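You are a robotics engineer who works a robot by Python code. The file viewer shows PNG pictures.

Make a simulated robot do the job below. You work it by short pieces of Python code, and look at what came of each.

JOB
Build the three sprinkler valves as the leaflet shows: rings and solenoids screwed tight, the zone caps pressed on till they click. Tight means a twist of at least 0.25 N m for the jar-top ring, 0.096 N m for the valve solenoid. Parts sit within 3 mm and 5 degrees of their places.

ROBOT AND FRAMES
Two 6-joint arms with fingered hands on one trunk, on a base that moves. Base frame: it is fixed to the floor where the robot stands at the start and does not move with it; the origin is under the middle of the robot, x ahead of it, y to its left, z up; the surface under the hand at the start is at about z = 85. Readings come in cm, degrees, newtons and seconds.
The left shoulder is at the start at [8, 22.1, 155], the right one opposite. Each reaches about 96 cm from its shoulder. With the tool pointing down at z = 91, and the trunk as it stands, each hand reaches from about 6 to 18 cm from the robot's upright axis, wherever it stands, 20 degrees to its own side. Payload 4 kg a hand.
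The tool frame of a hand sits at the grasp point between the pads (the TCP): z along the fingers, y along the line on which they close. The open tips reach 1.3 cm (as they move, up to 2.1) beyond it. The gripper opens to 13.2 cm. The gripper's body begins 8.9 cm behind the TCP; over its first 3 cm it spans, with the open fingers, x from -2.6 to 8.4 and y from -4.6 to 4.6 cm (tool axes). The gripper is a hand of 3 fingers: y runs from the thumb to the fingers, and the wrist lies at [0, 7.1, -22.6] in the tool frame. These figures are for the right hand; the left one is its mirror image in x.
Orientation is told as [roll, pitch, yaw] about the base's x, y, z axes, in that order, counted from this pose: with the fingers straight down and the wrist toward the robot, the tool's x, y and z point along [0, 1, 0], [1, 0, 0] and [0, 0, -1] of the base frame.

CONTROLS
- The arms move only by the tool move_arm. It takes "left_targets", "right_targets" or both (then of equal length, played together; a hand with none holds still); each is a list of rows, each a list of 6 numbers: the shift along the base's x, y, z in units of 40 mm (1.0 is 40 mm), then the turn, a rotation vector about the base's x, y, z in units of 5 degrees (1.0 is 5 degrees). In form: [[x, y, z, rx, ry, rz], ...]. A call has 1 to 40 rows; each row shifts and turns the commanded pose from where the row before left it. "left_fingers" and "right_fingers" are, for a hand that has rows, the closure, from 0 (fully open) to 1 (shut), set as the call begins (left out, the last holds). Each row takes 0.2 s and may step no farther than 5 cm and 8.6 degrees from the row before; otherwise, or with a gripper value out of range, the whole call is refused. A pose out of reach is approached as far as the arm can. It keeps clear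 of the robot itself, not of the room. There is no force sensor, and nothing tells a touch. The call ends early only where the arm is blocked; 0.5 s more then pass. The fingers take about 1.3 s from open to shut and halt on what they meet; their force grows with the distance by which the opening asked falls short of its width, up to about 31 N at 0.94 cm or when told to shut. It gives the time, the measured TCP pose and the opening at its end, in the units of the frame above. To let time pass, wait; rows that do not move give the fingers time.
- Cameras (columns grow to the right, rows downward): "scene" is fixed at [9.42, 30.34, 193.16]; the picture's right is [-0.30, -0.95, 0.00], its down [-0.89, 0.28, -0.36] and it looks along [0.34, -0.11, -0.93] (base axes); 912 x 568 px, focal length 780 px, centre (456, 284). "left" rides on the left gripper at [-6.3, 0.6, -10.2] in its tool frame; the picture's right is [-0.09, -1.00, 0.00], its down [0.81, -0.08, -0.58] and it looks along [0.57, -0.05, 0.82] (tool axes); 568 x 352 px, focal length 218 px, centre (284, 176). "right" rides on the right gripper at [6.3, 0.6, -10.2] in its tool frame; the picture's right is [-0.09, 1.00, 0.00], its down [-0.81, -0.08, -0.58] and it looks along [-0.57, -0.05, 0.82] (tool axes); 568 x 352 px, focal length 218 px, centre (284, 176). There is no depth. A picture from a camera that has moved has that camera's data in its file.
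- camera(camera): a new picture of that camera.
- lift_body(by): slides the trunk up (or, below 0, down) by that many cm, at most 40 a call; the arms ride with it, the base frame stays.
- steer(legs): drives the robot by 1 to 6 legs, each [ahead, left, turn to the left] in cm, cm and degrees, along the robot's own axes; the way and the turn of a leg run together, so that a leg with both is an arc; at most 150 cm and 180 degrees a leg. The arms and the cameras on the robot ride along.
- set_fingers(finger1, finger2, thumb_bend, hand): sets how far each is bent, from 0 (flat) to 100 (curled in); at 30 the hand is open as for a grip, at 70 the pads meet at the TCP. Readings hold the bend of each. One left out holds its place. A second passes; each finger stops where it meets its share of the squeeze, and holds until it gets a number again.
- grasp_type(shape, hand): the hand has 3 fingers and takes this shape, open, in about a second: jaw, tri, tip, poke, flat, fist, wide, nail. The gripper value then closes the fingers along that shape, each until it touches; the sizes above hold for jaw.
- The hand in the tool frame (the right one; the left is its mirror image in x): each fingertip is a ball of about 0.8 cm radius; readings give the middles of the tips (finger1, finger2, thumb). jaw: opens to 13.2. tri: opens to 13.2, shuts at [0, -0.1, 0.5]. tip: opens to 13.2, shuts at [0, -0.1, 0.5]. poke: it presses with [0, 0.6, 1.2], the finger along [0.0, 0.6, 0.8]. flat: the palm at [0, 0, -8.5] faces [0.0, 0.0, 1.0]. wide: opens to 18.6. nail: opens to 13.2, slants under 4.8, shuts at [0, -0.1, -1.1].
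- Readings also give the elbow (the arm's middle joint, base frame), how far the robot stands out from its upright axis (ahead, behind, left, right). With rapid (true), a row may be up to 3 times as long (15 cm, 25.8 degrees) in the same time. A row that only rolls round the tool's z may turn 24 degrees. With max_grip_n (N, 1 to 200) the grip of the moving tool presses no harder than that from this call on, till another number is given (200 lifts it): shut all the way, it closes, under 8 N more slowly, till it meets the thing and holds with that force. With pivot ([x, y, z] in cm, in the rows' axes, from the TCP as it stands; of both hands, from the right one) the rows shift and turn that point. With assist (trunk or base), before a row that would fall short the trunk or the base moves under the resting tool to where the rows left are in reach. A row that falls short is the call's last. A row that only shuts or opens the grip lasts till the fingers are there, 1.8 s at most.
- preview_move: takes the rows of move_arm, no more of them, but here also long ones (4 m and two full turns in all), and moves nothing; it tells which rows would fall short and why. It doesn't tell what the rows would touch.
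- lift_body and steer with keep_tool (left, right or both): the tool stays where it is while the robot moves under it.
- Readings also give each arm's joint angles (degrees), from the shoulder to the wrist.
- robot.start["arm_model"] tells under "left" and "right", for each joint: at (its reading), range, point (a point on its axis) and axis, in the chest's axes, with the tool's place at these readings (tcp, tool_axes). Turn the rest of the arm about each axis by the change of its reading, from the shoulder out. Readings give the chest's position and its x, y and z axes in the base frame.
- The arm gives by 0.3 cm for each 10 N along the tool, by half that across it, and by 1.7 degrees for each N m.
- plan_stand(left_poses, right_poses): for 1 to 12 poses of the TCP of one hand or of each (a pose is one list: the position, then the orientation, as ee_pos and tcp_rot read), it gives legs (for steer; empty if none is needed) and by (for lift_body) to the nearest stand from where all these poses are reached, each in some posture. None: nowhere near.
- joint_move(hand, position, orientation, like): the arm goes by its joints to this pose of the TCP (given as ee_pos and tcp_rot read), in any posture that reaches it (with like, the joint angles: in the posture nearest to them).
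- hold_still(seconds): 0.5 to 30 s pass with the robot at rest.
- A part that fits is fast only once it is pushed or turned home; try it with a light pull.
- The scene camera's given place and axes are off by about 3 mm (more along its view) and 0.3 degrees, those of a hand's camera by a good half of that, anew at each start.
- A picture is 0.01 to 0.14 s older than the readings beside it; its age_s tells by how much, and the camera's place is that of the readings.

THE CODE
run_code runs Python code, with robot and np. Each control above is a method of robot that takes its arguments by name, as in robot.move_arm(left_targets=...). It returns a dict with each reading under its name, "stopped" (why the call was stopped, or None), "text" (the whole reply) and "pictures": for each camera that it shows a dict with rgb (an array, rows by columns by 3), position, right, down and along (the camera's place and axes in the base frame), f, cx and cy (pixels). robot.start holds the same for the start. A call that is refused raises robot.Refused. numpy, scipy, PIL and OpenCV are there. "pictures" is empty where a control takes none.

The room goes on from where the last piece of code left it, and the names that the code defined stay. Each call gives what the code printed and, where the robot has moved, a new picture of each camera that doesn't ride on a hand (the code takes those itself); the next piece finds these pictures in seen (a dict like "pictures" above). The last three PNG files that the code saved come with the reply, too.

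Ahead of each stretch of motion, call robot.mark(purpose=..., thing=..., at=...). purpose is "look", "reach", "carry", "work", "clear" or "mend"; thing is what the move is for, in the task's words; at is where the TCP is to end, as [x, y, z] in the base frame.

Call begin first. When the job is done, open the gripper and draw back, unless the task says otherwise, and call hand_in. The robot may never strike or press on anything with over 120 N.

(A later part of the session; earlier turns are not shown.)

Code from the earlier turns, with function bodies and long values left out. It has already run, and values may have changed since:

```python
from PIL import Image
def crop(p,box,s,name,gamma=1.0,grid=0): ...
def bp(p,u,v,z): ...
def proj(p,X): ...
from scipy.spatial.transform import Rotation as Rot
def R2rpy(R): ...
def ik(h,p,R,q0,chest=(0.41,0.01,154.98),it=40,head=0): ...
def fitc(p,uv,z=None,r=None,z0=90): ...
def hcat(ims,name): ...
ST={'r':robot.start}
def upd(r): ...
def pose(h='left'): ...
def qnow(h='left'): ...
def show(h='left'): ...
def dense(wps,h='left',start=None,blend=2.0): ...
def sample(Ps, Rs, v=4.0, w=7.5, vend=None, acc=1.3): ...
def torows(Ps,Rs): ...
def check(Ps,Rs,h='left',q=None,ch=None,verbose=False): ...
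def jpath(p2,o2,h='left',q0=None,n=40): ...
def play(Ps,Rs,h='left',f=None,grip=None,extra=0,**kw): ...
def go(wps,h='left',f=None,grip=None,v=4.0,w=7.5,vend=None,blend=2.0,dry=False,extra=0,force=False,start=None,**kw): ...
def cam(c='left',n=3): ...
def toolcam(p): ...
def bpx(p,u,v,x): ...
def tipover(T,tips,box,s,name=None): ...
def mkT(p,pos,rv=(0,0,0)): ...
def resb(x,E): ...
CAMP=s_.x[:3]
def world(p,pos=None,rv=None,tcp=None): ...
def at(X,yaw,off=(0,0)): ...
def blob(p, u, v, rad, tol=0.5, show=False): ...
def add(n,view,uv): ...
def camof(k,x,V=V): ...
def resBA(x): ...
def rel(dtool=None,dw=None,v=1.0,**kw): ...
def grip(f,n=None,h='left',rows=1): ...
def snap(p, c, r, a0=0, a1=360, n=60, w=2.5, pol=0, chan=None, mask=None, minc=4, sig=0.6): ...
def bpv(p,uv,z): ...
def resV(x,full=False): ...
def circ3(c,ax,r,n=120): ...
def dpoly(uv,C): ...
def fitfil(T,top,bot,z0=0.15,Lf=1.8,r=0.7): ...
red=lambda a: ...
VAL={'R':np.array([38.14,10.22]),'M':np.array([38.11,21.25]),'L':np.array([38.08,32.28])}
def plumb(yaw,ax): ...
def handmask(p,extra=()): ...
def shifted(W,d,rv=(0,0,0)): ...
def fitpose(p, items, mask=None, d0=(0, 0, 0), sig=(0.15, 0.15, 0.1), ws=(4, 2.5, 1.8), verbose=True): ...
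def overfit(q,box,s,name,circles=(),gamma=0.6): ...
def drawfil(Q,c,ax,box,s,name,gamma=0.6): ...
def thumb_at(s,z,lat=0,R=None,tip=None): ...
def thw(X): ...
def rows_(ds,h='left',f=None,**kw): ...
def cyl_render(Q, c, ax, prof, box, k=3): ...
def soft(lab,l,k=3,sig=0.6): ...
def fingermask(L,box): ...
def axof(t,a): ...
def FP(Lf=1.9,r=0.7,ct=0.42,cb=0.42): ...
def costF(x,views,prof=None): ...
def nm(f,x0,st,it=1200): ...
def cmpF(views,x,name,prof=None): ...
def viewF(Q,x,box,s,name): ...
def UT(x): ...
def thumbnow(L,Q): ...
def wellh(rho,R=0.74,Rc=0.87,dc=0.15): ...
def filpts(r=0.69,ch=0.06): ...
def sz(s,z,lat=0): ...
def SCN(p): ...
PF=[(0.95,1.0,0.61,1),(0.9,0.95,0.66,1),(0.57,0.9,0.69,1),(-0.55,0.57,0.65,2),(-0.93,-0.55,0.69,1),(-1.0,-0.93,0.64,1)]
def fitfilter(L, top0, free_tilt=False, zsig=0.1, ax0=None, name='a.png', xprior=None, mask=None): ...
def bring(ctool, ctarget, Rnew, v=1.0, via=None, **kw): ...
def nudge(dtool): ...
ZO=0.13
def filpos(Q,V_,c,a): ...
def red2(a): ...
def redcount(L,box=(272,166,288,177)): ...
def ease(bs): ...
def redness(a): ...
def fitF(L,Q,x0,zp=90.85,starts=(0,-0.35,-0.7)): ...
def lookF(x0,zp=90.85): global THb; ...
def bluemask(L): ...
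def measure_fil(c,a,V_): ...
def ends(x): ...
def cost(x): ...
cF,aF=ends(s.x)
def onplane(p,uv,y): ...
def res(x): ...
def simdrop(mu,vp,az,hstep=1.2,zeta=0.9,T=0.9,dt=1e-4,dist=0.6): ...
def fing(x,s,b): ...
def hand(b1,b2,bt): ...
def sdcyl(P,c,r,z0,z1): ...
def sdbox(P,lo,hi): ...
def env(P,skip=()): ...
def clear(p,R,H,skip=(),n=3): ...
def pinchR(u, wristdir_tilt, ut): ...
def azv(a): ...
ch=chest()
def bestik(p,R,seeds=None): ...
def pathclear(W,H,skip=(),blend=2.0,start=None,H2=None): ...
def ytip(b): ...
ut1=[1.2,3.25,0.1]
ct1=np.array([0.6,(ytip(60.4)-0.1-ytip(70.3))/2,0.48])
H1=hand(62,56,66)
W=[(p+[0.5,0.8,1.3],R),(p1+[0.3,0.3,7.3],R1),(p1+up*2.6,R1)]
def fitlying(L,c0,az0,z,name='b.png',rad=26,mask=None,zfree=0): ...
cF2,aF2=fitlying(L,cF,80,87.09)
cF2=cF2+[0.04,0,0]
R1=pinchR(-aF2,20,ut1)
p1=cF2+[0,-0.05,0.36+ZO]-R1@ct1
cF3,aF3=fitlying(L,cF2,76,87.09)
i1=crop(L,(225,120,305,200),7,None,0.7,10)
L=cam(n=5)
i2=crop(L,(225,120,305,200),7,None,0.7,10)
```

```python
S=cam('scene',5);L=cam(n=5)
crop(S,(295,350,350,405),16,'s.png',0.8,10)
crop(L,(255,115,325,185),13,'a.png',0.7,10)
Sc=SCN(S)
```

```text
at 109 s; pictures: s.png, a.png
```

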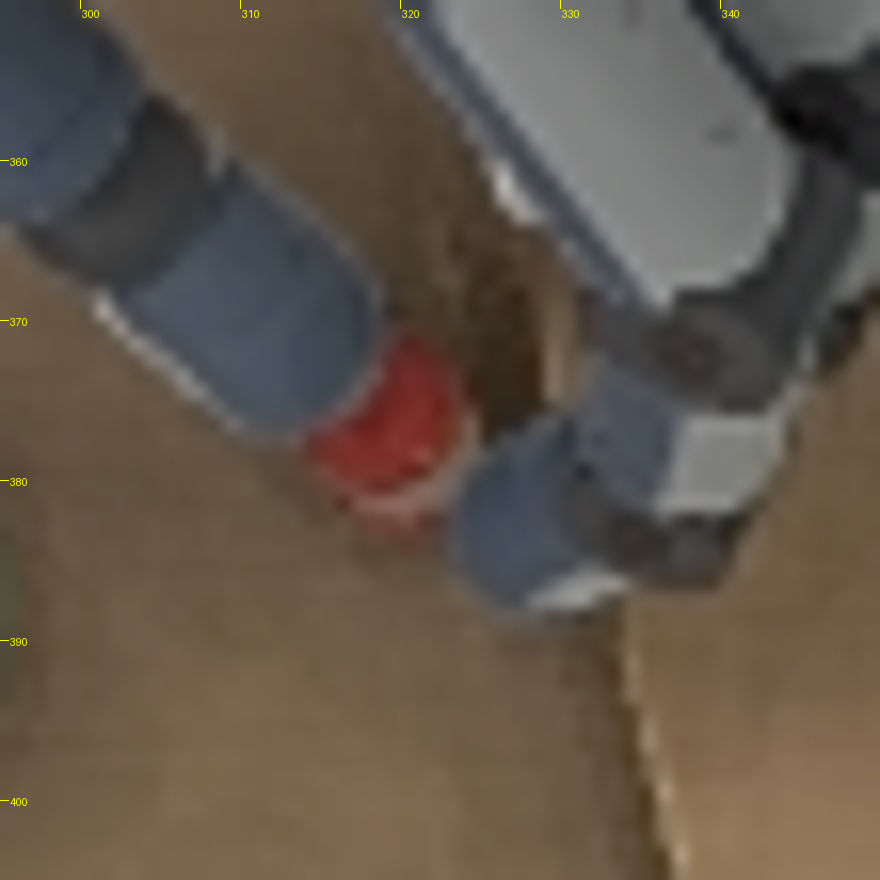

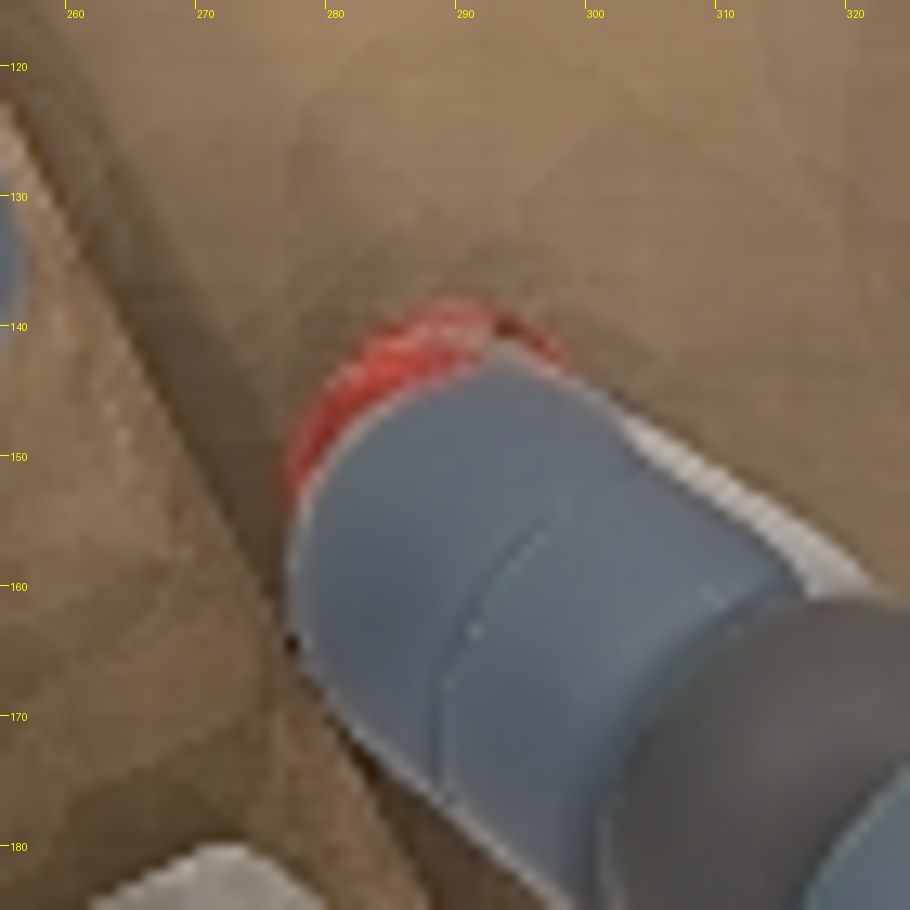

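```python
Ft=bp(Sc,318.7,375.5,87.17);print(Ft)
Q=world(L);Q['position']=Q['position']-[0,0,ZO]
print(fitc(Q,[(277.3,151),(278.3,147.8),(281,144.5),(284,142.3)],z=87.1)[0],bp(Q,287.6,151,87.17),'edge',bp(Q,260,131,86.4),bp(Q,272,155,86.4))
out=[]
for fg in(1,2):
  sx=1 if fg==2 else -1;ut=[1.2*sx,2.4,0.12];ct=np.array([0.6*sx,-0.05,0.5])
  for ua in range(-180,180,10):
    for tilt in(0,8,15,22):
      for sp in(45,55,61):
        R=pinchR(azv(ua),tilt*sx,ut);p=np.r_[Ft[:2]-[0,0.05],86.85+ZO]-R@ct
        H=hand(sp,65,65) if fg==2 else hand(65,sp,65)
        cl=clear(p,R,H,n=2)
        if cl[0][0]<0.12:continue
        q,e=ik('left',p,R,qnow('left'),ch)
        if e>0.05:q,e=ik('left',p,R,np.array([30,10,60,-20,-95,-40.]),ch)
        if e<0.05:print(fg,ua,tilt,sp,R2rpy(R).round(),cl,q.round())
```

```text
[41.36 40.56 87.17]
[41.62 40.69  0.8 ] [41.39 40.66 87.17] edge [39.49 39.52 86.4 ] [41.24 39.48 86.4 ]
1 -20 0 45 [-1. -2.  7.] [(0.21, 'pipe', 0), (0.3, 'board', 0)] [  27.   13.   62.  -12. -111.  -22.]
1 -20 0 55 [-1. -2.  7.] [(0.21, 'pipe', 0), (0.3, 'board', 0)] [  27.   13.   62.  -12. -111.  -22.]
1 -20 0 61 [-1. -2.  7.] [(0.21, 'pipe', 0), (0.3, 'board', 0)] [  27.   13.   62.  -12. -111.  -22.]
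1 -10 0 45 [-1. -2. 17.] [(0.5, 'table', 44), (0.52, 'pipe', 0)] [  28.   13.   62.   -7. -112.  -13.]
1 -10 0 55 [-1. -2. 17.] [(0.5, 'table', 44), (0.52, 'pipe', 0)] [  28.   13.   62.   -7. -112.  -13.]
1 -10 0 61 [-1. -2. 17.] [(0.5, 'table', 44), (0.52, 'pipe', 0)] [  28.   13.   62.   -7. -112.  -13.]
1 -10 8 45 [ 6. -6. 16.] [(0.45, 'table', 43), (0.48, 'pipe', 5)] [  25.   10.   67.  -10. -110.   -7.]
1 -10 8 55 [ 6. -6. 16.] [(0.45, 'table', 43), (0.48, 'pipe', 5)] [  25.   10.   67.  -10. -110.   -7.]
1 -10 8 61 [ 6. -6. 16.] [(0.45, 'table', 43), (0.48, 'pipe', 5)] [  25.   10.   67.  -10. -110.   -7.]
1 -10 15 45 [12. -9. 15.] [(0.14, 'pipe', 5), (0.41, 'table', 43)] [  22.    7.   70.  -13. -108.   -2.]
1 -10 15 55 [12. -9. 15.] [(0.14, 'pipe', 5), (0.41, 'table', 43)] [  22.    7.   70.  -13. -108.   -2.]
1 -10 15 61 [12. -9. 15.] [(0.14, 'pipe', 5), (0.41, 'table', 43)] [  22.    7.   70.  -13. -108.   -2.]
1 0 0 45 [-1. -2. 27.] [(0.45, 'board', 30), (0.5, 'table', 44)] [  30.   13.   62.   -1. -113.   -4.]
1 0 0 55 [-1. -2. 27.] [(0.45, 'board', 30), (0.5, 'table', 44)] [  30.   13.   62.   -1. -113.   -4.]
1 0 0 61 [-1. -2. 27.] [(0.45, 'board', 30), (0.5, 'table', 44)] [  30.   13.   62.   -1. -113.   -4.]
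1 0 8 45 [ 6. -6. 26.] [(0.43, 'board', 31), (0.45, 'table', 43)] [  26.   10.   66.   -5. -111.    2.]
1 0 8 55 [ 6. -6. 26.] [(0.43, 'board', 31), (0.45, 'table', 43)] [  26.   10.   66.   -5. -111.    2.]
1 0 8 61 [ 6. -6. 26.] [(0.43, 'board', 31), (0.45, 'table', 43)] [  26.   10.   66.   -5. -111.    2.]
1 0 15 45 [12. -9. 25.] [(0.37, 'board', 31), (0.41, 'table', 43)] [  23.    8.   69.   -8. -109.    8.]
1 0 15 55 [12. -9. 25.] [(0.37, 'board', 31), (0.41, 'table', 43)] [  23.    8.   69.   -8. -109.    8.]
1 0 15 61 [12. -9. 25.] [(0.37, 'board', 31), (0.41, 'table', 43)] [  23.    8.   69.   -8. -109.    8.]
1 0 22 45 [ 19. -12.  24.] [(0.31, 'board', 31), (0.33, 'pipe', 5)] [  19.    7.   70.  -12. -107.   13.]
1 0 22 55 [ 19. -12.  24.] [(0.31, 'board', 31), (0.33, 'pipe', 5)] [  19.    7.   70.  -12. -107.   13.]
1 0 22 61 [ 19. -12.  24.] [(0.31, 'board', 31), (0.33, 'pipe', 5)] [  19.    7.   70.  -12. -107.   13.]
1 10 0 45 [-1. -2. 37.] [(0.18, 'board', 30), (0.45, 'bon1', 15)] [  31.   13.   62.    4. -113.    5.]
1 10 0 55 [-1. -2. 37.] [(0.18, 'board', 30), (0.25, 'bon1', 15)] [  31.   13.   62.    4. -113.    5.]
1 10 0 61 [-1. -2. 37.] [(0.18, 'board', 30), (0.49, 'bon1', 15)] [  31.   13.   62.    4. -113.    5.]
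1 10 8 45 [ 6. -6. 36.] [(0.19, 'board', 30), (0.45, 'table', 43)] [  27.   11.   66.    0. -111.   11.]
1 10 8 55 [ 6. -6. 36.] [(0.19, 'board', 30), (0.38, 'bon1', 29)] [  27.   11.   66.    0. -111.   11.]
1 10 8 61 [ 6. -6. 36.] [(0.19, 'board', 30), (0.45, 'table', 43)] [  27.   11.   66.    0. -111.   11.]
1 10 15 45 [12. -9. 35.] [(0.13, 'board', 31), (0.41, 'table', 43)] [  23.   10.   67.   -3. -110.   17.]
1 10 15 55 [12. -9. 35.] [(0.13, 'board', 31), (0.41, 'table', 43)] [  23.   10.   67.   -3. -110.   17.]
1 10 15 61 [12. -9. 35.] [(0.13, 'board', 31), (0.41, 'table', 43)] [  23.   10.   67.   -3. -110.   17.]
at 109 s; pictures: none, as the robot has not moved
```

```python
for fg,uas in((1,(-170,-160,-150,-140,-130)),(2,(-40,-30,-20,-10,0,10,20))):
  sx=1 if fg==2 else -1;ut=[1.2*sx,2.4,0.12];ct=np.array([0.6*sx,-0.05,0.5])
  for ua in uas:
    for tilt in(10,18,26):
        best=None
        for sp in(45,55,61):
            R=pinchR(azv(ua),tilt*sx,ut);p=np.r_[Ft[:2]-[0,0.05],86.85+ZO]-R@ct
            H=hand(sp,65,65) if fg==2 else hand(65,sp,65)
            cl=clear(p,R,H,n=2)
            if best is None or cl[0][0]>best[1][0][0]:best=(sp,cl)
        q,e=ik('left',p,R,qnow('left'),ch)
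        print(fg,ua,tilt,best,R2rpy(R).round(),q.round(),round(e,1))
```

```text
1 -170 10 (45, [(0.22, 'board', 14), (0.4, 'vL', 19)]) [   8.   -7. -144.] [  32.   -5.   84.    6.  -46. -172.] 1.4
1 -170 18 (45, [(0.12, 'board', 14), (0.4, 'table', 43)]) [  15.  -10. -145.] [  37.   -2.   81.   17.  -50. -172.] 4.4
1 -170 26 (45, [(0.04, 'board', 14), (0.38, 'table', 43)]) [  23.  -13. -147.] [  42.    1.   76.   26.  -54. -172.] 6.6
1 -160 10 (55, [(-0.05, 'board', 14), (0.44, 'table', 43)]) [   8.   -7. -134.] [  31.   -5.   85.   -3.  -45. -160.] 0.0
1 -160 18 (45, [(-0.14, 'board', 14), (0.28, 'vL', 29)]) [  15.  -10. -135.] [  36.   -4.   83.   10.  -47. -169.] 0.0
1 -160 26 (45, [(-0.18, 'board', 14), (0.38, 'table', 43)]) [  23.  -13. -137.] [  41.   -2.   79.   21.  -50. -172.] 2.0
1 -150 10 (45, [(-0.28, 'board', 14), (-0.17, 'vL', 19)]) [   8.   -7. -124.] [  29.   -5.   85.  -12.  -47. -145.] 0.0
1 -150 18 (45, [(-0.3, 'board', 14), (0.12, 'vL', 19)]) [  15.  -10. -125.] [  35.   -5.   84.    1.  -46. -154.] 0.0
1 -150 26 (45, [(-0.18, 'board', 14), (0.38, 'table', 43)]) [  23.  -13. -127.] [  40.   -4.   82.   15.  -47. -164.] 0.0
1 -140 10 (45, [(-0.41, 'board', 14), (0.16, 'vL', 19)]) [   8.   -7. -114.] [  28.   -5.   85.  -20.  -50. -130.] 0.0
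1 -140 18 (45, [(-0.3, 'board', 14), (0.27, 'vL', 19)]) [  15.  -10. -115.] [  33.   -6.   85.   -7.  -47. -139.] 0.0
1 -140 26 (45, [(-0.36, 'board', 13), (0.17, 'bon1', 36)]) [  23.  -13. -117.] [  39.   -6.   84.    6.  -45. -148.] 0.0
1 -130 10 (45, [(-0.43, 'board', 13), (-0.14, 'pipe', 15)]) [   8.   -7. -104.] [  26.   -5.   84.  -26.  -54. -117.] 0.0
1 -130 18 (45, [(-0.48, 'board', 13), (-0.04, 'pipe', 15)]) [  15.  -10. -105.] [  32.   -7.   86.  -15.  -49. -123.] 0.0
1 -130 26 (45, [(-0.44, 'board', 13), (-0.1, 'bon1', 36)]) [  23.  -13. -107.] [  37.   -8.   85.   -3.  -44. -132.] 0.0
2 -40 10 (45, [(-1.38, 'pipe', 18), (-0.41, 'board', 28)]) [ -8.  -7. -66.] [ 22.   6.  71. -33. -87. -87.] 0.0
2 -40 18 (45, [(-1.35, 'pipe', 18), (-0.3, 'board', 28)]) [-15. -10. -65.] [ 24.  12.  64. -30. -90. -92.] 0.0
2 -40 26 (45, [(-1.32, 'pipe', 19), (-0.36, 'board', 29)]) [-23. -13. -63.] [ 26.  18.  54. -27. -91. -96.] 0.0
2 -30 10 (45, [(-1.35, 'pipe', 19), (-0.28, 'board', 28)]) [ -8.  -7. -56.] [ 23.   8.  70. -31. -91. -79.] 0.0
2 -30 18 (45, [(-1.18, 'pipe', 19), (-0.3, 'board', 28)]) [-15. -10. -55.] [ 26.  13.  63. -28. -94. -84.] 0.0
2 -30 26 (55, [(-0.89, 'pipe', 19), (-0.18, 'board', 28)]) [-23. -13. -53.] [ 28.  18.  53. -24. -95. -89.] 0.0
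2 -20 10 (55, [(-1.02, 'pipe', 19), (-0.05, 'board', 28)]) [ -8.  -7. -46.] [ 24.   9.  68. -29. -96. -71.] 0.0
2 -20 18 (61, [(-0.71, 'pipe', 19), (-0.14, 'board', 28)]) [-15. -10. -45.] [ 27.  13.  62. -25. -97. -77.] 0.0
2 -20 26 (61, [(-0.41, 'pipe', 19), (-0.18, 'board', 28)]) [-23. -13. -43.] [ 30.  18.  53. -21. -98. -81.] 0.0
2 -10 10 (61, [(-0.96, 'pipe', 2), (-0.08, 'board', 14)]) [ -8.  -7. -36.] [ 25.  10.  67. -26. -99. -63.] 0.0
2 -10 18 (61, [(-0.85, 'pipe', 2), (0.12, 'board', 28)]) [-15. -10. -35.] [  28.   13.   62.  -21. -100.  -69.] 0.0
2 -10 26 (61, [(-0.7, 'pipe', 1), (0.04, 'board', 28)]) [-23. -13. -33.] [  32.   18.   54.  -17. -100.  -74.] 0.0
2 0 10 (61, [(-1.42, 'pipe', 2), (-0.08, 'board', 14)]) [ -8.  -7. -26.] [  26.   10.   66.  -22. -103.  -55.] 0.0
2 0 18 (61, [(-1.21, 'pipe', 2), (0.28, 'board', 14)]) [-15. -10. -25.] [  30.   13.   62.  -18. -103.  -61.] 0.0
2 0 26 (61, [(-1.08, 'pipe', 1), (0.34, 'board', 28)]) [-23. -13. -23.] [  33.   17.   55.  -13. -103.  -67.] 0.0
2 10 10 (45, [(-0.9, 'pipe', 0), (0.37, 'board', 14)]) [ -8.  -7. -16.] [  27.   11.   66.  -18. -106.  -47.] 0.0
2 10 18 (45, [(-0.94, 'pipe', 0), (0.4, 'table', 44)]) [-15. -10. -15.] [  31.   13.   62.  -13. -105.  -53.] 0.0
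2 10 26 (45, [(-0.84, 'pipe', 0), (0.38, 'table', 44)]) [-23. -13. -13.] [  35.   16.   57.   -9. -105.  -59.] 0.0
2 20 10 (45, [(-0.44, 'pipe', 0), (0.2, 'board', 30)]) [-8. -7. -6.] [  28.   11.   66.  -13. -108.  -38.] 0.0
2 20 18 (45, [(-0.5, 'pipe', 0), (0.18, 'board', 30)]) [-15. -10.  -5.] [  33.   12.   63.   -9. -107.  -44.] 0.0
2 20 26 (45, [(-0.46, 'pipe', 0), (0.11, 'board', 43)]) [-23. -13.  -3.] [  37.   14.   59.   -4. -106.  -50.] 0.0
at 109 s; pictures: none, as the robot has not moved
```

```python
utp=[-1.2,2.4,0.27];ctp=np.array([-0.6,-0.05,0.3])
Rp=pinchR(azv(-9),0,utp);print(R2rpy(Rp))
Ft=np.array([41.38,40.6,87.17])
pp=Ft+[0,0,ZO]-Rp@ctp;Hp=hand(65,55,65);print(pp,clear(pp,Rp,Hp,n=4))
def tiltR(yaw,t):return plumb(yaw,[0,-np.tan(np.radians(t)),1])
Rh=Rp@Rot.from_rotvec([np.radians(-4),0,0]).as_matrix();print(R2rpy(Rh))
p,R=pose();ph=Ft+[0,0,ZO+2.3]-Rh@ctp
W=[(p+[-0.2,0.3,2.0],R),([41.2,41,91.5],tiltR(-70,8)),([41.2,41,91.2],tiltR(-15,14)),(ph,Rh)]
pathclear(W,hand(62,62,72),blend=1.0,H2=Hp)
go(W,v=3,w=8.3,blend=1.0,dry=True)
```

```text
[-2.58 -5.14 17.68]
[41.22 41.19 87.58] [(0.52, 'table', 44), (0.63, 'pipe', 0), (0.77, 'board', 0), (1.34, 'bon1', 15)]
[-2.6  -9.13 17.86]
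closest ((0.2, 'pipe', 13), array([41.2, 41.1, 90.8]))
[41.34 40.5  90.61] [ -18.3   -8.3 -122.8] [  17.    2.   80.  -34.  -69. -139.] 0.0
[41.26 40.65 91.36] [ -16.69   -7.56 -117.88] [  18.    2.   82.  -34.  -72. -135.] 0.0
[41.25 40.7  91.38] [ -14.21   -6.72 -110.63] [  19.    2.   82.  -35.  -74. -128.] 0.0
[41.24 40.75 91.41] [ -11.66   -6.21 -103.36] [  20.    2.   83.  -35.  -76. -122.] 0.0
[41.23 40.81 91.43] [ -9.06  -6.01 -96.07] [  21.    2.   83.  -35.  -78. -115.] 0.0
[41.22 40.86 91.45] [ -6.46  -6.15 -88.79] [  21.    1.   84.  -34.  -80. -108.] 0.0
[41.22 40.91 91.47] [ -3.9   -6.61 -81.51] [  22.    1.   85.  -34.  -82. -102.] 0.0
[41.21 40.97 91.49] [ -1.41  -7.4  -74.26] [ 23.   0.  86. -33. -84. -95.] 0.0
[41.2  41.   91.48] [  0.16  -8.33 -66.76] [ 24.   0.  86. -32. -86. -89.] 0.0
[41.2  41.   91.44] [  0.48  -9.18 -58.87] [ 24.   1.  85. -31. -90. -82.] 0.0
[41.2 41.  91.4] [  0.68 -10.06 -50.96] [ 25.   1.  85. -29. -93. -76.] 0.0
[41.2  41.   91.35] [  0.75 -10.95 -43.03] [ 26.   2.  84. -27. -96. -69.] 0.0
[41.2  41.   91.31] [  0.69 -11.85 -35.08] [ 26.   2.  84. -25. -99. -62.] 0.0
[41.2  41.   91.27] [  0.51 -12.74 -27.1 ] [  27.    2.   84.  -23. -102.  -55.] 0.0
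[41.2  41.   91.22] [  0.2  -13.59 -19.1 ] [  28.    2.   84.  -20. -104.  -48.] 0.0
[41.2  41.02 91.04] [ -0.46 -13.51 -11.03] [  28.    3.   83.  -17. -106.  -41.] 0.0
[41.2  41.07 90.72] [ -1.28 -12.41  -2.97] [  29.    4.   81.  -14. -109.  -34.] 0.0
[41.2  41.11 90.4 ] [ -1.92 -11.23   4.93] [  29.    5.   79.  -11. -111.  -27.] 0.0
[41.2  41.15 90.15] [ -2.31 -10.23  11.24] [  30.    6.   77.   -8. -112.  -21.] 0.0
[41.2  41.17 89.97] [-2.51 -9.52 15.55] [  30.    7.   76.   -6. -113.  -16.] 0.0
[41.2  41.19 89.88] [-2.6  -9.13 17.86] [  30.    7.   75.   -5. -113.  -14.] 0.0
check (np.float64(2.1), np.float64(0.0), array([  30.,    7.,   75.,   -5., -113.,  -14.])) 21 rows
every row is in reach
left fingertips at the last pose, as now bent (base frame): [[43.6, 40.7, 89.7], [43.1, 43.0, 89.6], [40.6, 41.0, 89.4]]
at 109 s; pictures: scene
```

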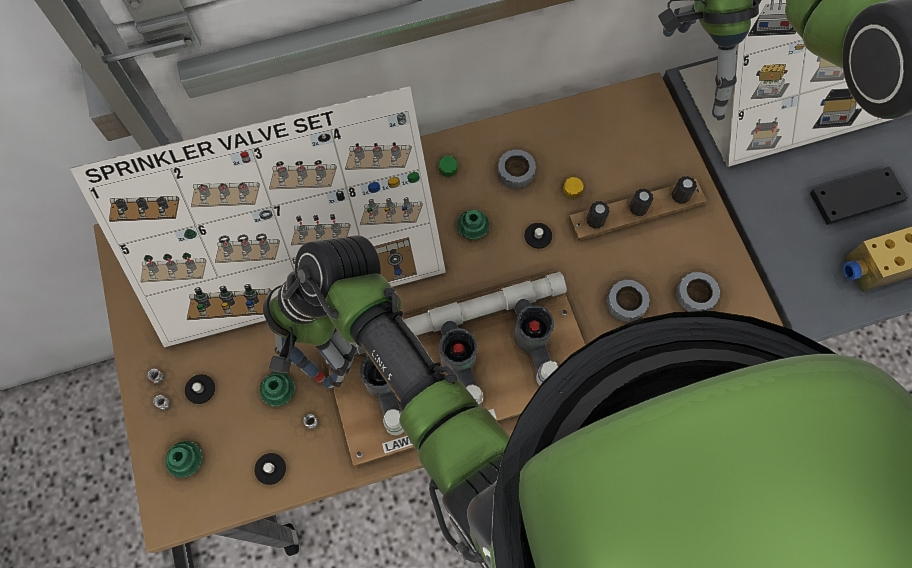

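```python
Rh=Rp@Rot.from_rotvec([np.radians(-5),0,0]).as_matrix();ph=Ft+[0,0,ZO+2.3]-Rh@ctp
W=[(p+[-0.2,0.3,2.2],R),([41.0,41.4,91.9],tiltR(-70,8)),([41.0,41.5,91.5],tiltR(-15,15)),(ph,Rh)]
assert pathclear(W,hand(62,62,72),blend=1.0)>0.35
robot.mark(purpose='mend',thing='fallen filter',at=list(pp.round(1)))
go(W,v=3,w=8.3,blend=1.0)
upd(robot.set_fingers(finger1=64.5,finger2=55,thumb_bend=64.5,hand='left'));show()
L=cam(n=5);Image.fromarray(L['rgb']).resize((1420,880),Image.BICUBIC).save('l.png')
c0=L['R'].T@(Ft+[0,0,ZO]-L['tcp']);print(c0)
c,a=fitfilter(L,c0,zsig=0.05,mask=bluemask(L)&handmask(L));print(L['tcp']+L['R']@c)
```

```text
closest ((0.6, 'pipe', 13), array([41.1, 41.4, 90.9]))
t 114.4 stop None pos [41.16, 41.24, 89.83] rot [-2.7, -10.0, 18.0] w 2.4 
  tips [[-1.21, 1.73, 0.56], [1.22, 3.34, 0.5], [0.03, -1.91, 0.36]] bend [64.0, 55.0, 64.0] 
  q [30.7, 6.1, 0.0, 76.9, -4.6, -112.7, -14.4] chest [0.46, 0.13, 158.31]
[-0.56 -0.43  2.52]
top [-0.6  -0.48  2.55] foot [-0.51 -0.83  4.52] lean [  2.7  -10.01] cost 12.9
[41.35 40.55 87.26]
at 114 s; pictures: scene, l.png, a.png
```

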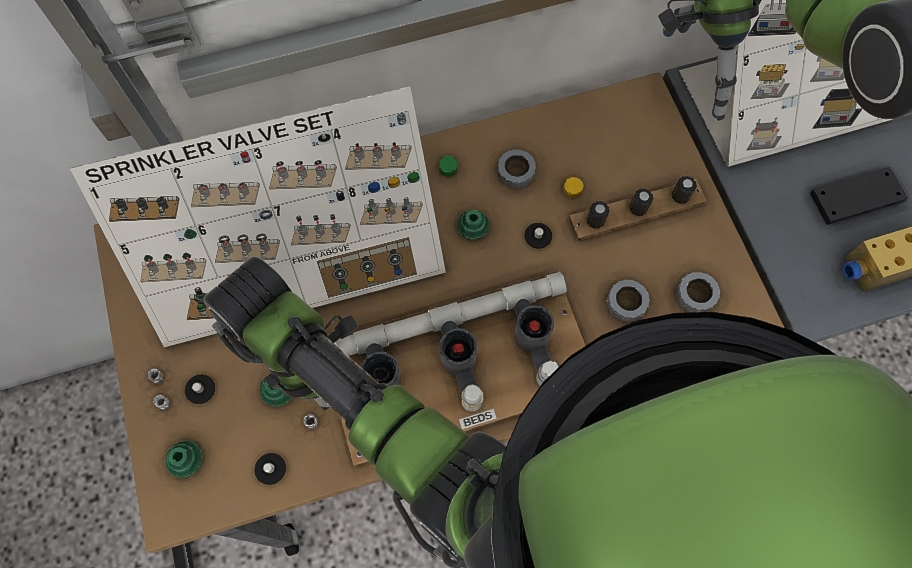

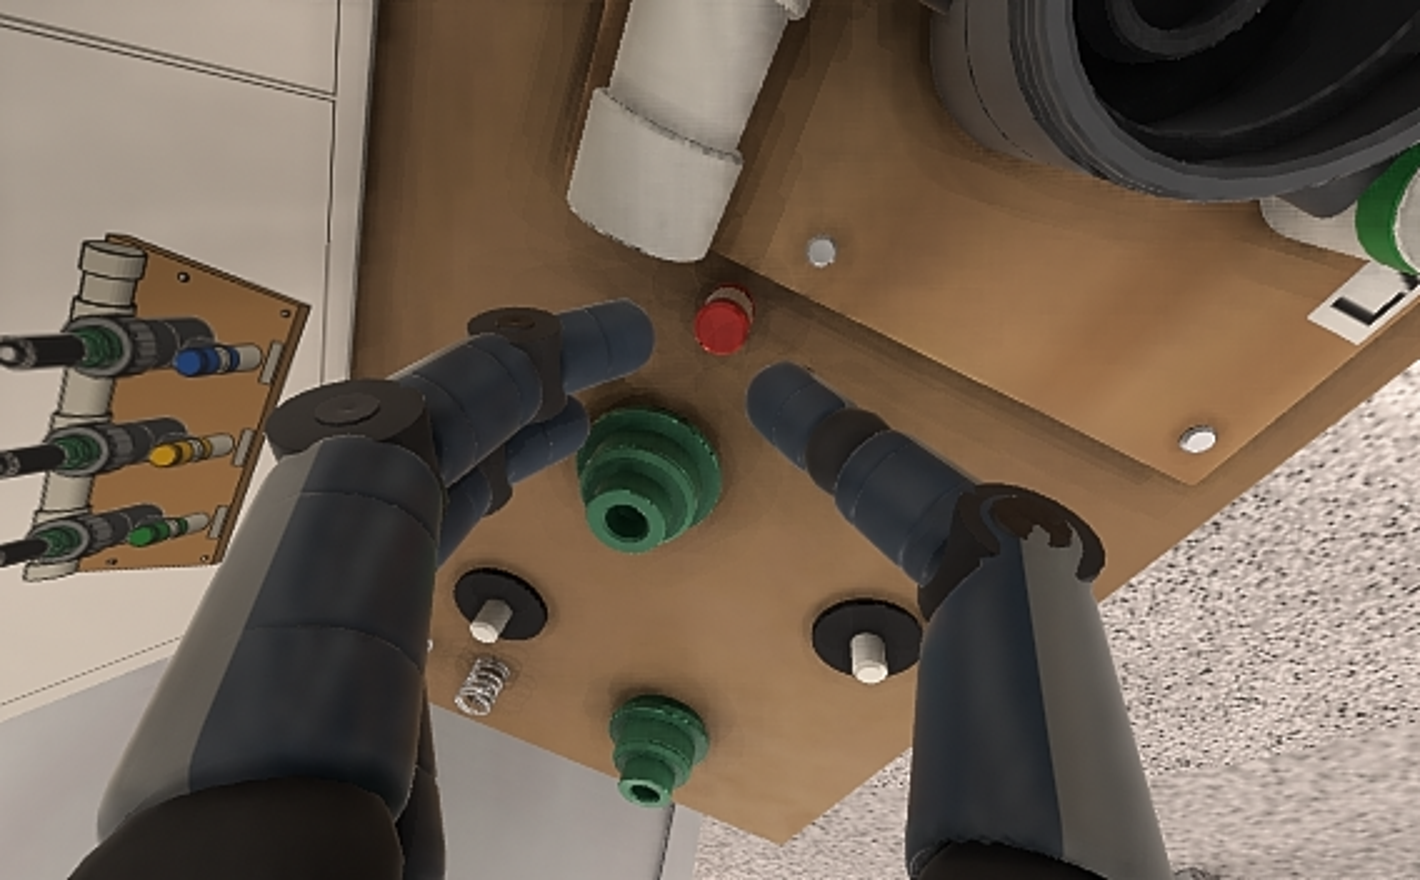

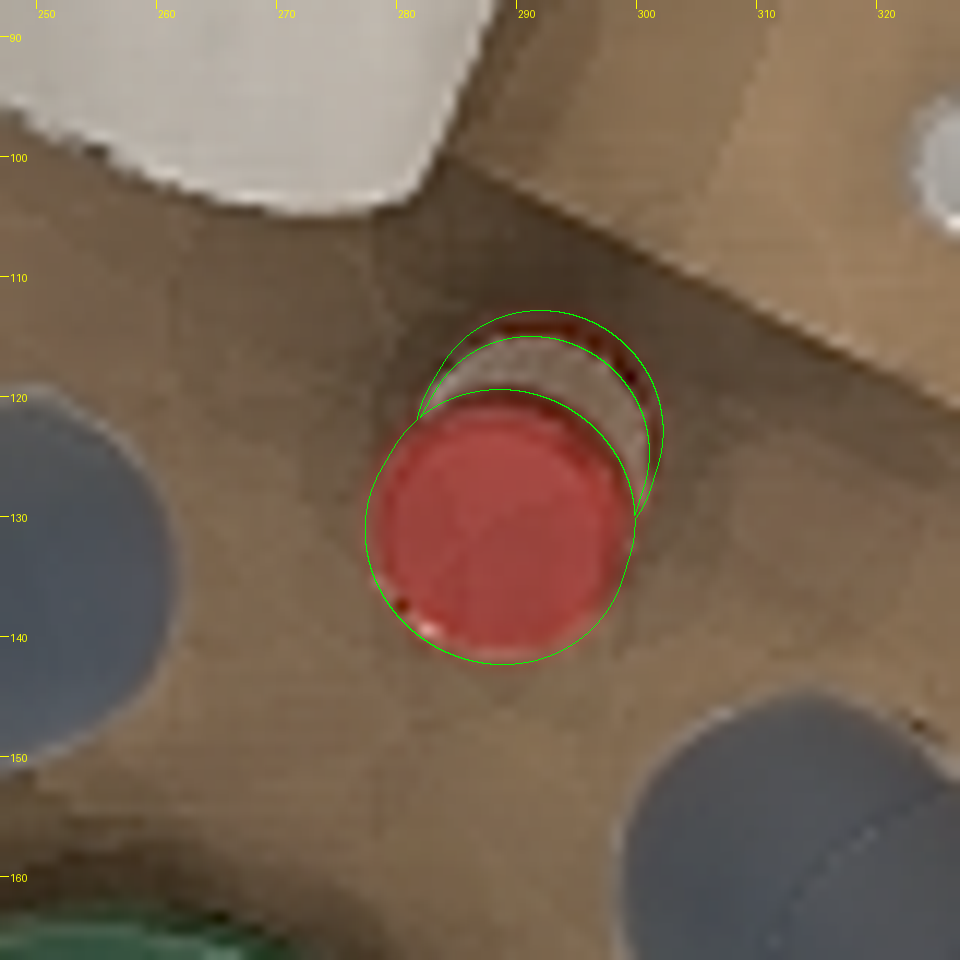

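```python
ctp=np.array([-0.6,-0.05,0.22])
Wc=world(L);uv=proj(mkT(L,CAMP),c);Xt=bp(Wc,*uv,87.21);print(Xt)
pp=Xt-Rp@ctp
robot.mark(purpose='mend',thing='fallen filter',at=list(pp.round(1)))
go([(pp+[0,0,1.3],Rp@Rot.from_rotvec([np.radians(-1.5),0,0]).as_matrix()),(pp,Rp)],v=0.9,blend=0.5,vend=0.3);show()
L=cam(n=5);c,a=fitfilter(L,ctp,zsig=0.1,mask=bluemask(L)&handmask(L));print(L['tcp']+L['R']@c)
```

```text
[41.35 40.57 87.21]
t 115.6 stop None pos [41.18, 41.16, 87.47] rot [-2.4, -5.2, 17.8] w 2.4 
  tips [[-1.21, 1.73, 0.56], [1.22, 3.34, 0.5], [0.03, -1.91, 0.36]] bend [64.0, 55.0, 64.0] 
  q [29.9, 10.7, 0.0, 66.2, -5.3, -111.2, -13.5] chest [0.47, 0.14, 158.31]
top [-0.58 -0.11  0.34] foot [-0.5  -0.29  2.33] lean [ 2.4 -5.2] cost 22.7
[41.28 40.57 87.15]
at 116 s; pictures: scene, a.png
```

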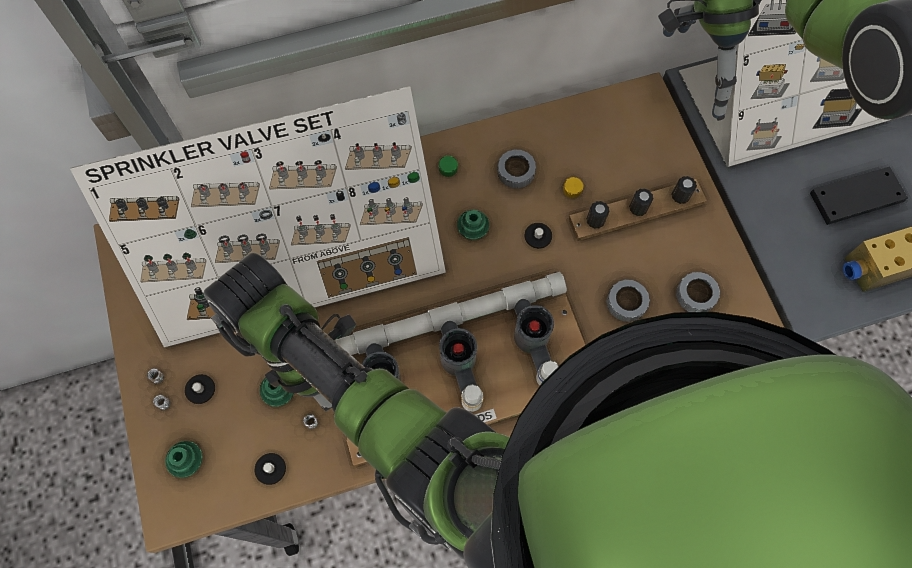

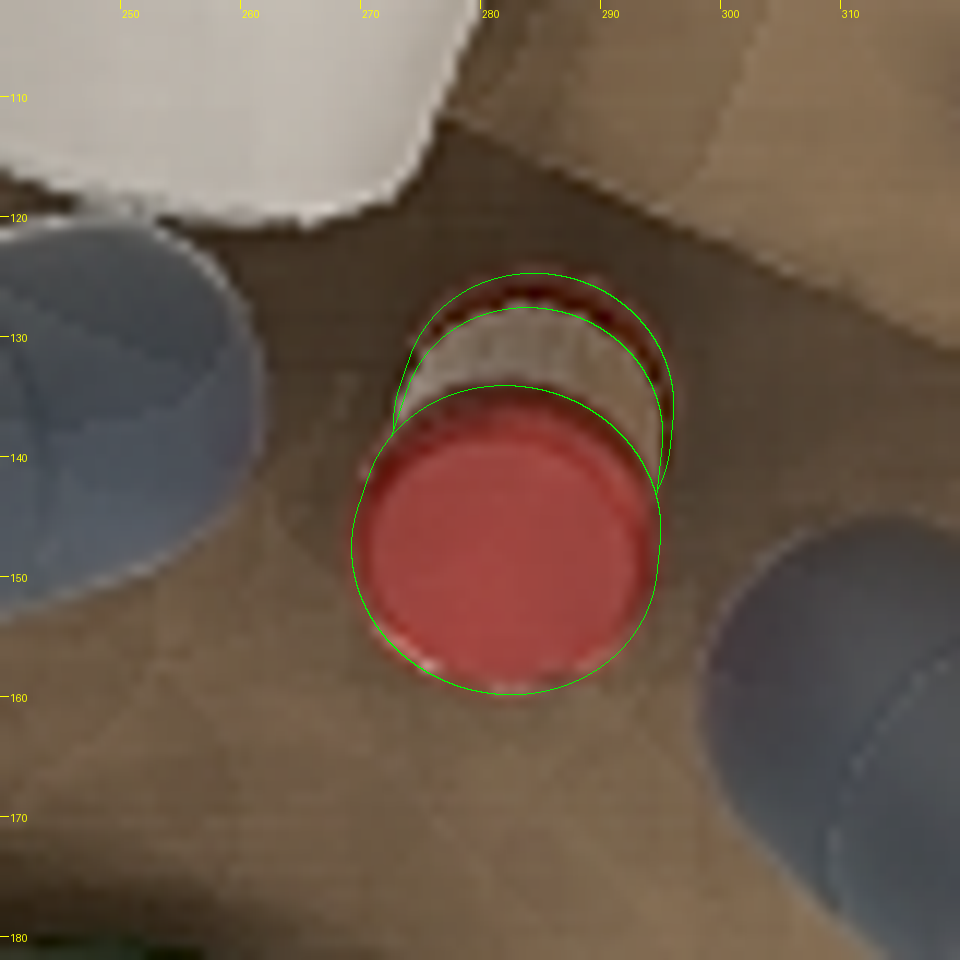

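```python
upd(robot.set_fingers(finger1=69.6,thumb_bend=69.6,hand='left'));show()
t=np.array(ST['r']['left_fingertips']);print('tip distance',np.linalg.norm(t[0]-t[2]))
if np.linalg.norm(t[0]-t[2])>2.5:
    rows_([(0,0.03,0.25),(0,0.07,0.45),(0,0.05,0.3)]);show()
t=np.array(ST['r']['left_fingertips']);print('tip distance',np.linalg.norm(t[0]-t[2]))
L=cam(n=5);c1,a1=fitfilter(L,[-0.6,-0.05,0.3],zsig=0.05,free_tilt=True,mask=bluemask(L)&handmask(L))
```

```text
t 116.9 stop None pos [41.17, 41.15, 87.46] rot [-2.4, -5.2, 17.8] w 1.08 
  tips [[-1.12, 1.19, 0.62], [1.22, 3.34, 0.5], [0.06, -1.13, 0.42]] bend [67.0, 55.0, 69.0] 
  q [29.9, 10.7, 0.0, 66.2, -5.3, -111.1, -13.5] chest [0.47, 0.14, 158.31]
tip distance 2.610517190136851
t 118.0 stop None pos [41.22, 41.23, 88.51] rot [-2.4, -5.2, 17.8] w 1.08 
  tips [[-1.12, 1.19, 0.62], [1.22, 3.34, 0.5], [0.06, -1.13, 0.42]] bend [67.0, 55.0, 69.0] 
  q [30.1, 10.1, 0.0, 68.7, -5.5, -113.1, -13.9] chest [0.47, 0.13, 158.31]
tip distance 2.610517190136851
top [-0.6   0.05  0.3 ] foot [-0.5  -0.18  2.29] lean [ 2.98 -6.53] cost 17.4
at 118 s; pictures: scene, a.png
```

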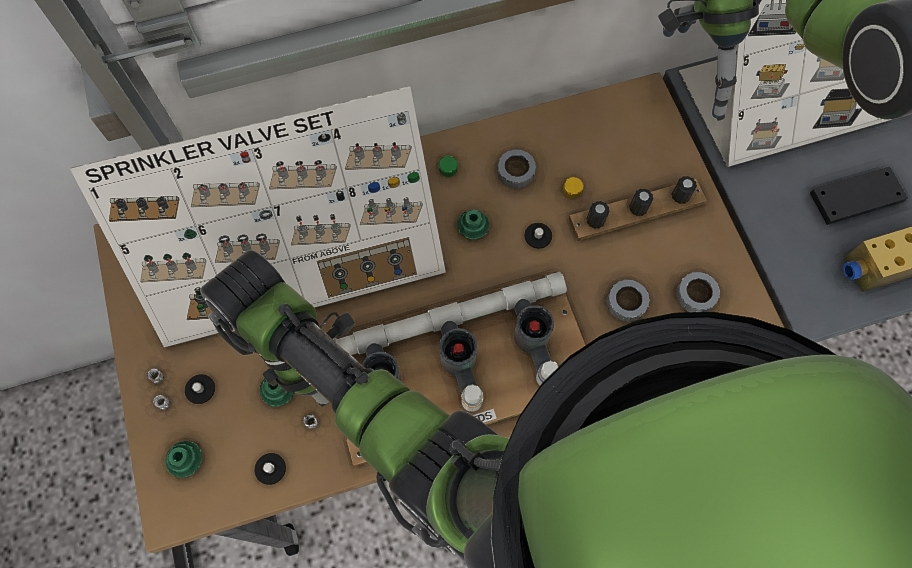

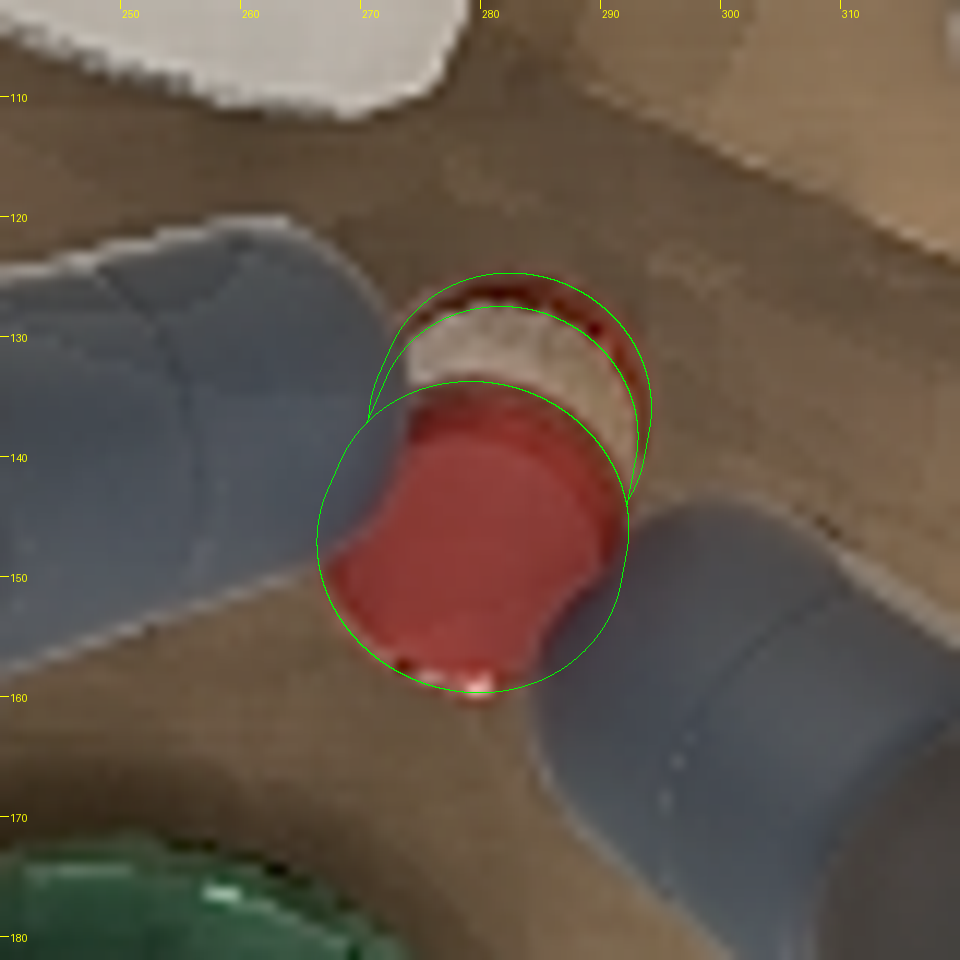

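```python
Rv=plumb(-62,a1);print(R2rpy(Rv))
tg=np.r_[VAL['L'],94.0+ZO]-Rv@c1
p,R=pose()
W=[(p+[-0.2,0.2,1.8],plumb(12,[0.05,-0.22,1])),(p+[-0.6,-0.6,5.0],plumb(-20,[0.05,-0.28,1])),(p+[-1.4,-3.0,7.6],plumb(-48,[0.05,-0.2,1])),(tg+[0.3,0.9,2.0],Rv),(tg+[0,0,1.2],Rv),(tg,Rv)]
Hc=np.r_[hand(68,55,68),[np.r_[c1+a1*t,0.72] for t in(0.7,1.4)]]
pathclear(W[:-1],Hc,blend=1.0)
Ps,Rs=sample(*dense(W,'left',None,1.0),v=2,w=6.5,vend=0.3);ck=check(Ps,Rs);print(ck,len(Ps))
assert ck[0]>0.8 and ck[1]<0.05
robot.mark(purpose='carry',thing='filter (left valve)',at=list((tg-[0,0,0.7]).round(1)))
go(W,v=2,w=6.5,blend=1.0,vend=0.3);show()
L,Q,c4,a4=measure_fil(c1,a1,'L')
```

```text
[ -2.98  -6.52 -61.83]
closest ((0.52, 'pipe', 0), array([41.2, 41.2, 88.5]))
(np.float64(2.8), np.float64(0.01), array([  12.,   -6.,   97.,  -32., -102.,  -79.])) 17
t 121.7 stop None pos [38.5, 32.72, 94.35] rot [-3.1, -6.6, -62.0] w 1.07 
  tips [[-1.12, 1.19, 0.62], [1.22, 3.34, 0.5], [0.06, -1.13, 0.42]] bend [67.0, 55.0, 69.0] 
  q [12.2, -6.0, 0.0, 97.5, -32.0, -102.1, -79.4] chest [0.43, 0.09, 158.31]
top [-0.61  0.05  0.31] foot [-0.52 -0.19  2.29] lean [ 2.54 -6.91] cost 8.5
offset [ 0.19 -0.02 -0.22] rot [ 0.07  0.01 -0.  ] n [31, 8, 8] rms px 0.5
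top [ 0.1   0.06 93.86] foot [ 0.07  0.07 91.86]
at 122 s; pictures: scene, a.png, b.png
```

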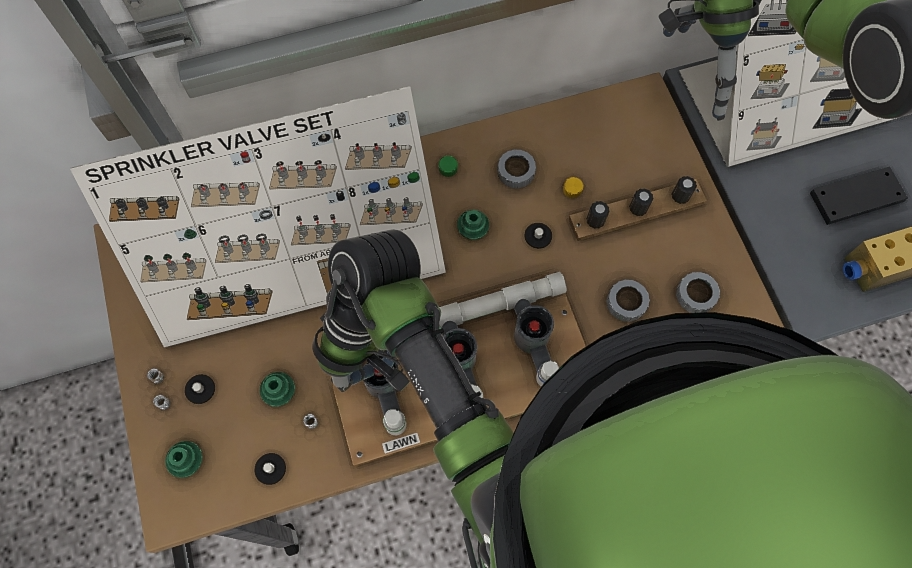

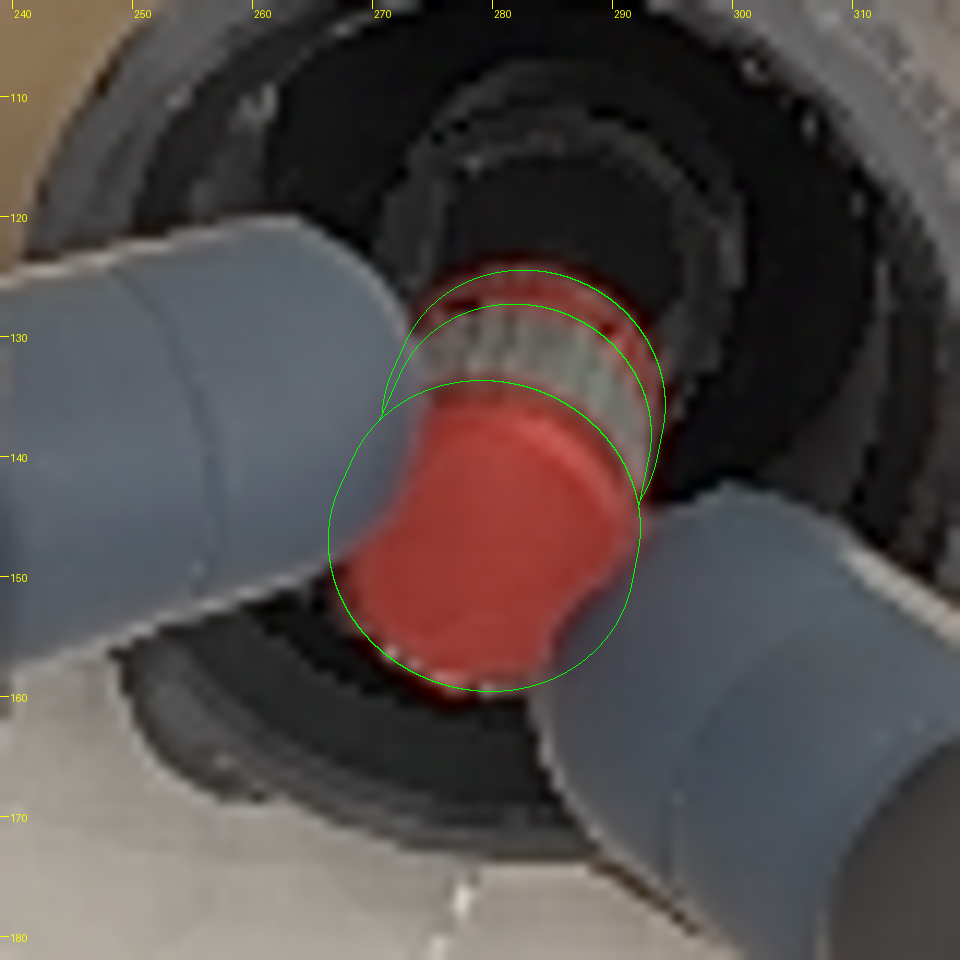

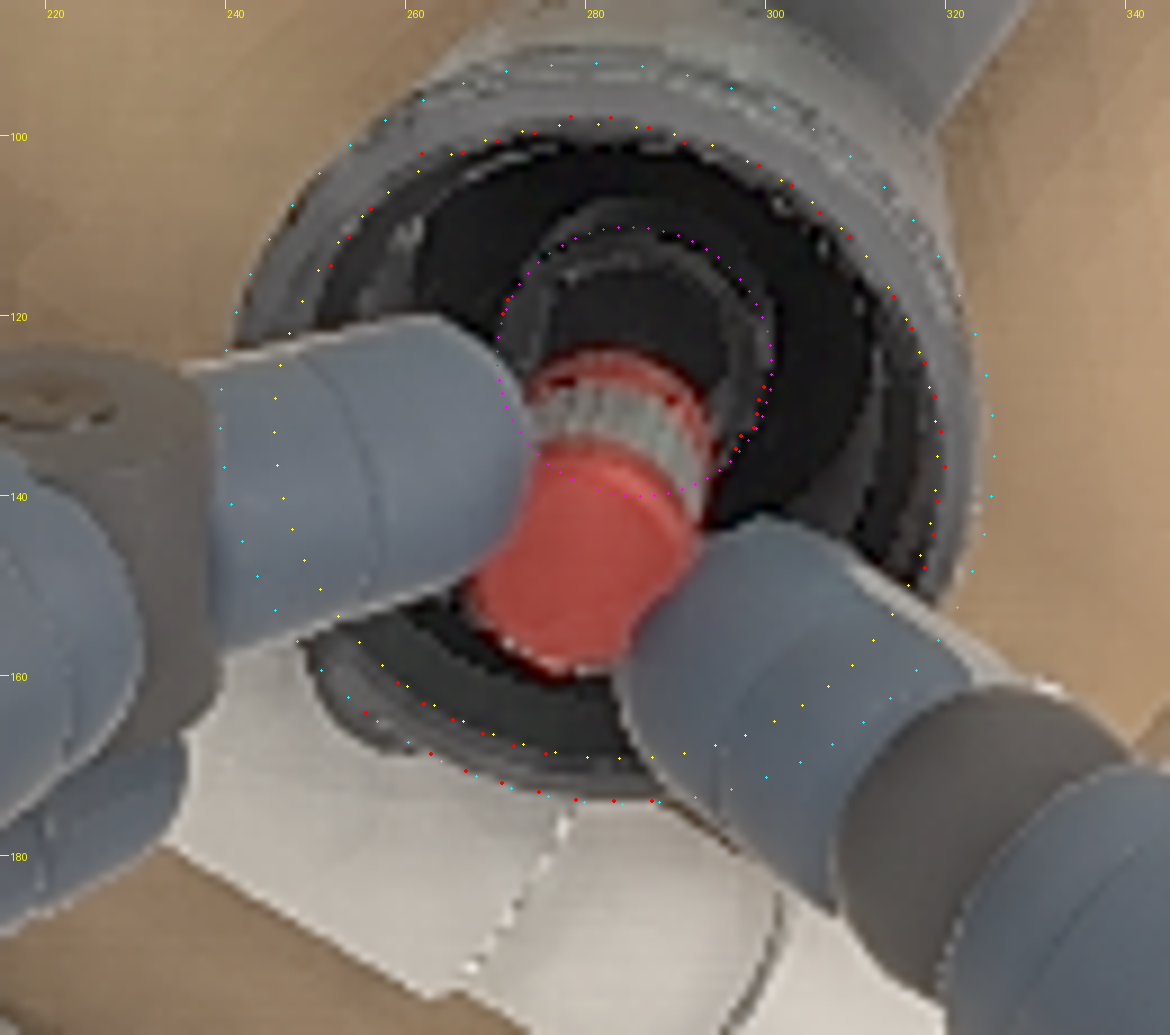

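```python
robot.mark(purpose='carry',thing='filter (left valve)',at=[38.42,32.66,93.85])
rows_([(-0.07,-0.06,-0.3),(-0.02,-0.02,-0.2)])
L,Q,c5,a5=measure_fil(c4,a4,'L')
upd(robot.set_fingers(finger1=68.3,thumb_bend=68.3,hand='left'));show()
L,Q,c6,a6=measure_fil(c5,a5,'L')
```

```text
top [-0.59  0.04  0.31] foot [-0.51 -0.19  2.29] lean [ 2.3 -6.5] cost 7.6
offset [ 0.19  0.03 -0.3 ] rot [-0.02 -0.01  0.  ] n [35, 11, 4] rms px 0.59
top [ 0.03  0.11 93.25] foot [ 0.01  0.1  91.25]
t 124.0 stop None pos [38.41, 32.7, 93.81] rot [-3.1, -6.5, -61.8] w 1.22 
  tips [[-1.29, 1.25, 0.73], [1.22, 3.34, 0.5], [-0.01, -1.08, 0.44]] bend [66.0, 55.0, 70.0] 
  q [12.1, -6.0, 0.0, 96.5, -31.9, -101.3, -78.7] chest [0.44, 0.09, 158.3]
top [-0.65  0.1   0.31] foot [-0.49 -0.16  2.29] lean [ 4.53 -7.39] cost 8.6
offset [ 0.16  0.03 -0.26] rot [-0.03 -0.    0.  ] n [31, 13, 2] rms px 0.59
top [-0.03  0.01 93.29] foot [-0.    0.06 91.29]
at 124 s; pictures: scene, a.png, b.png
```

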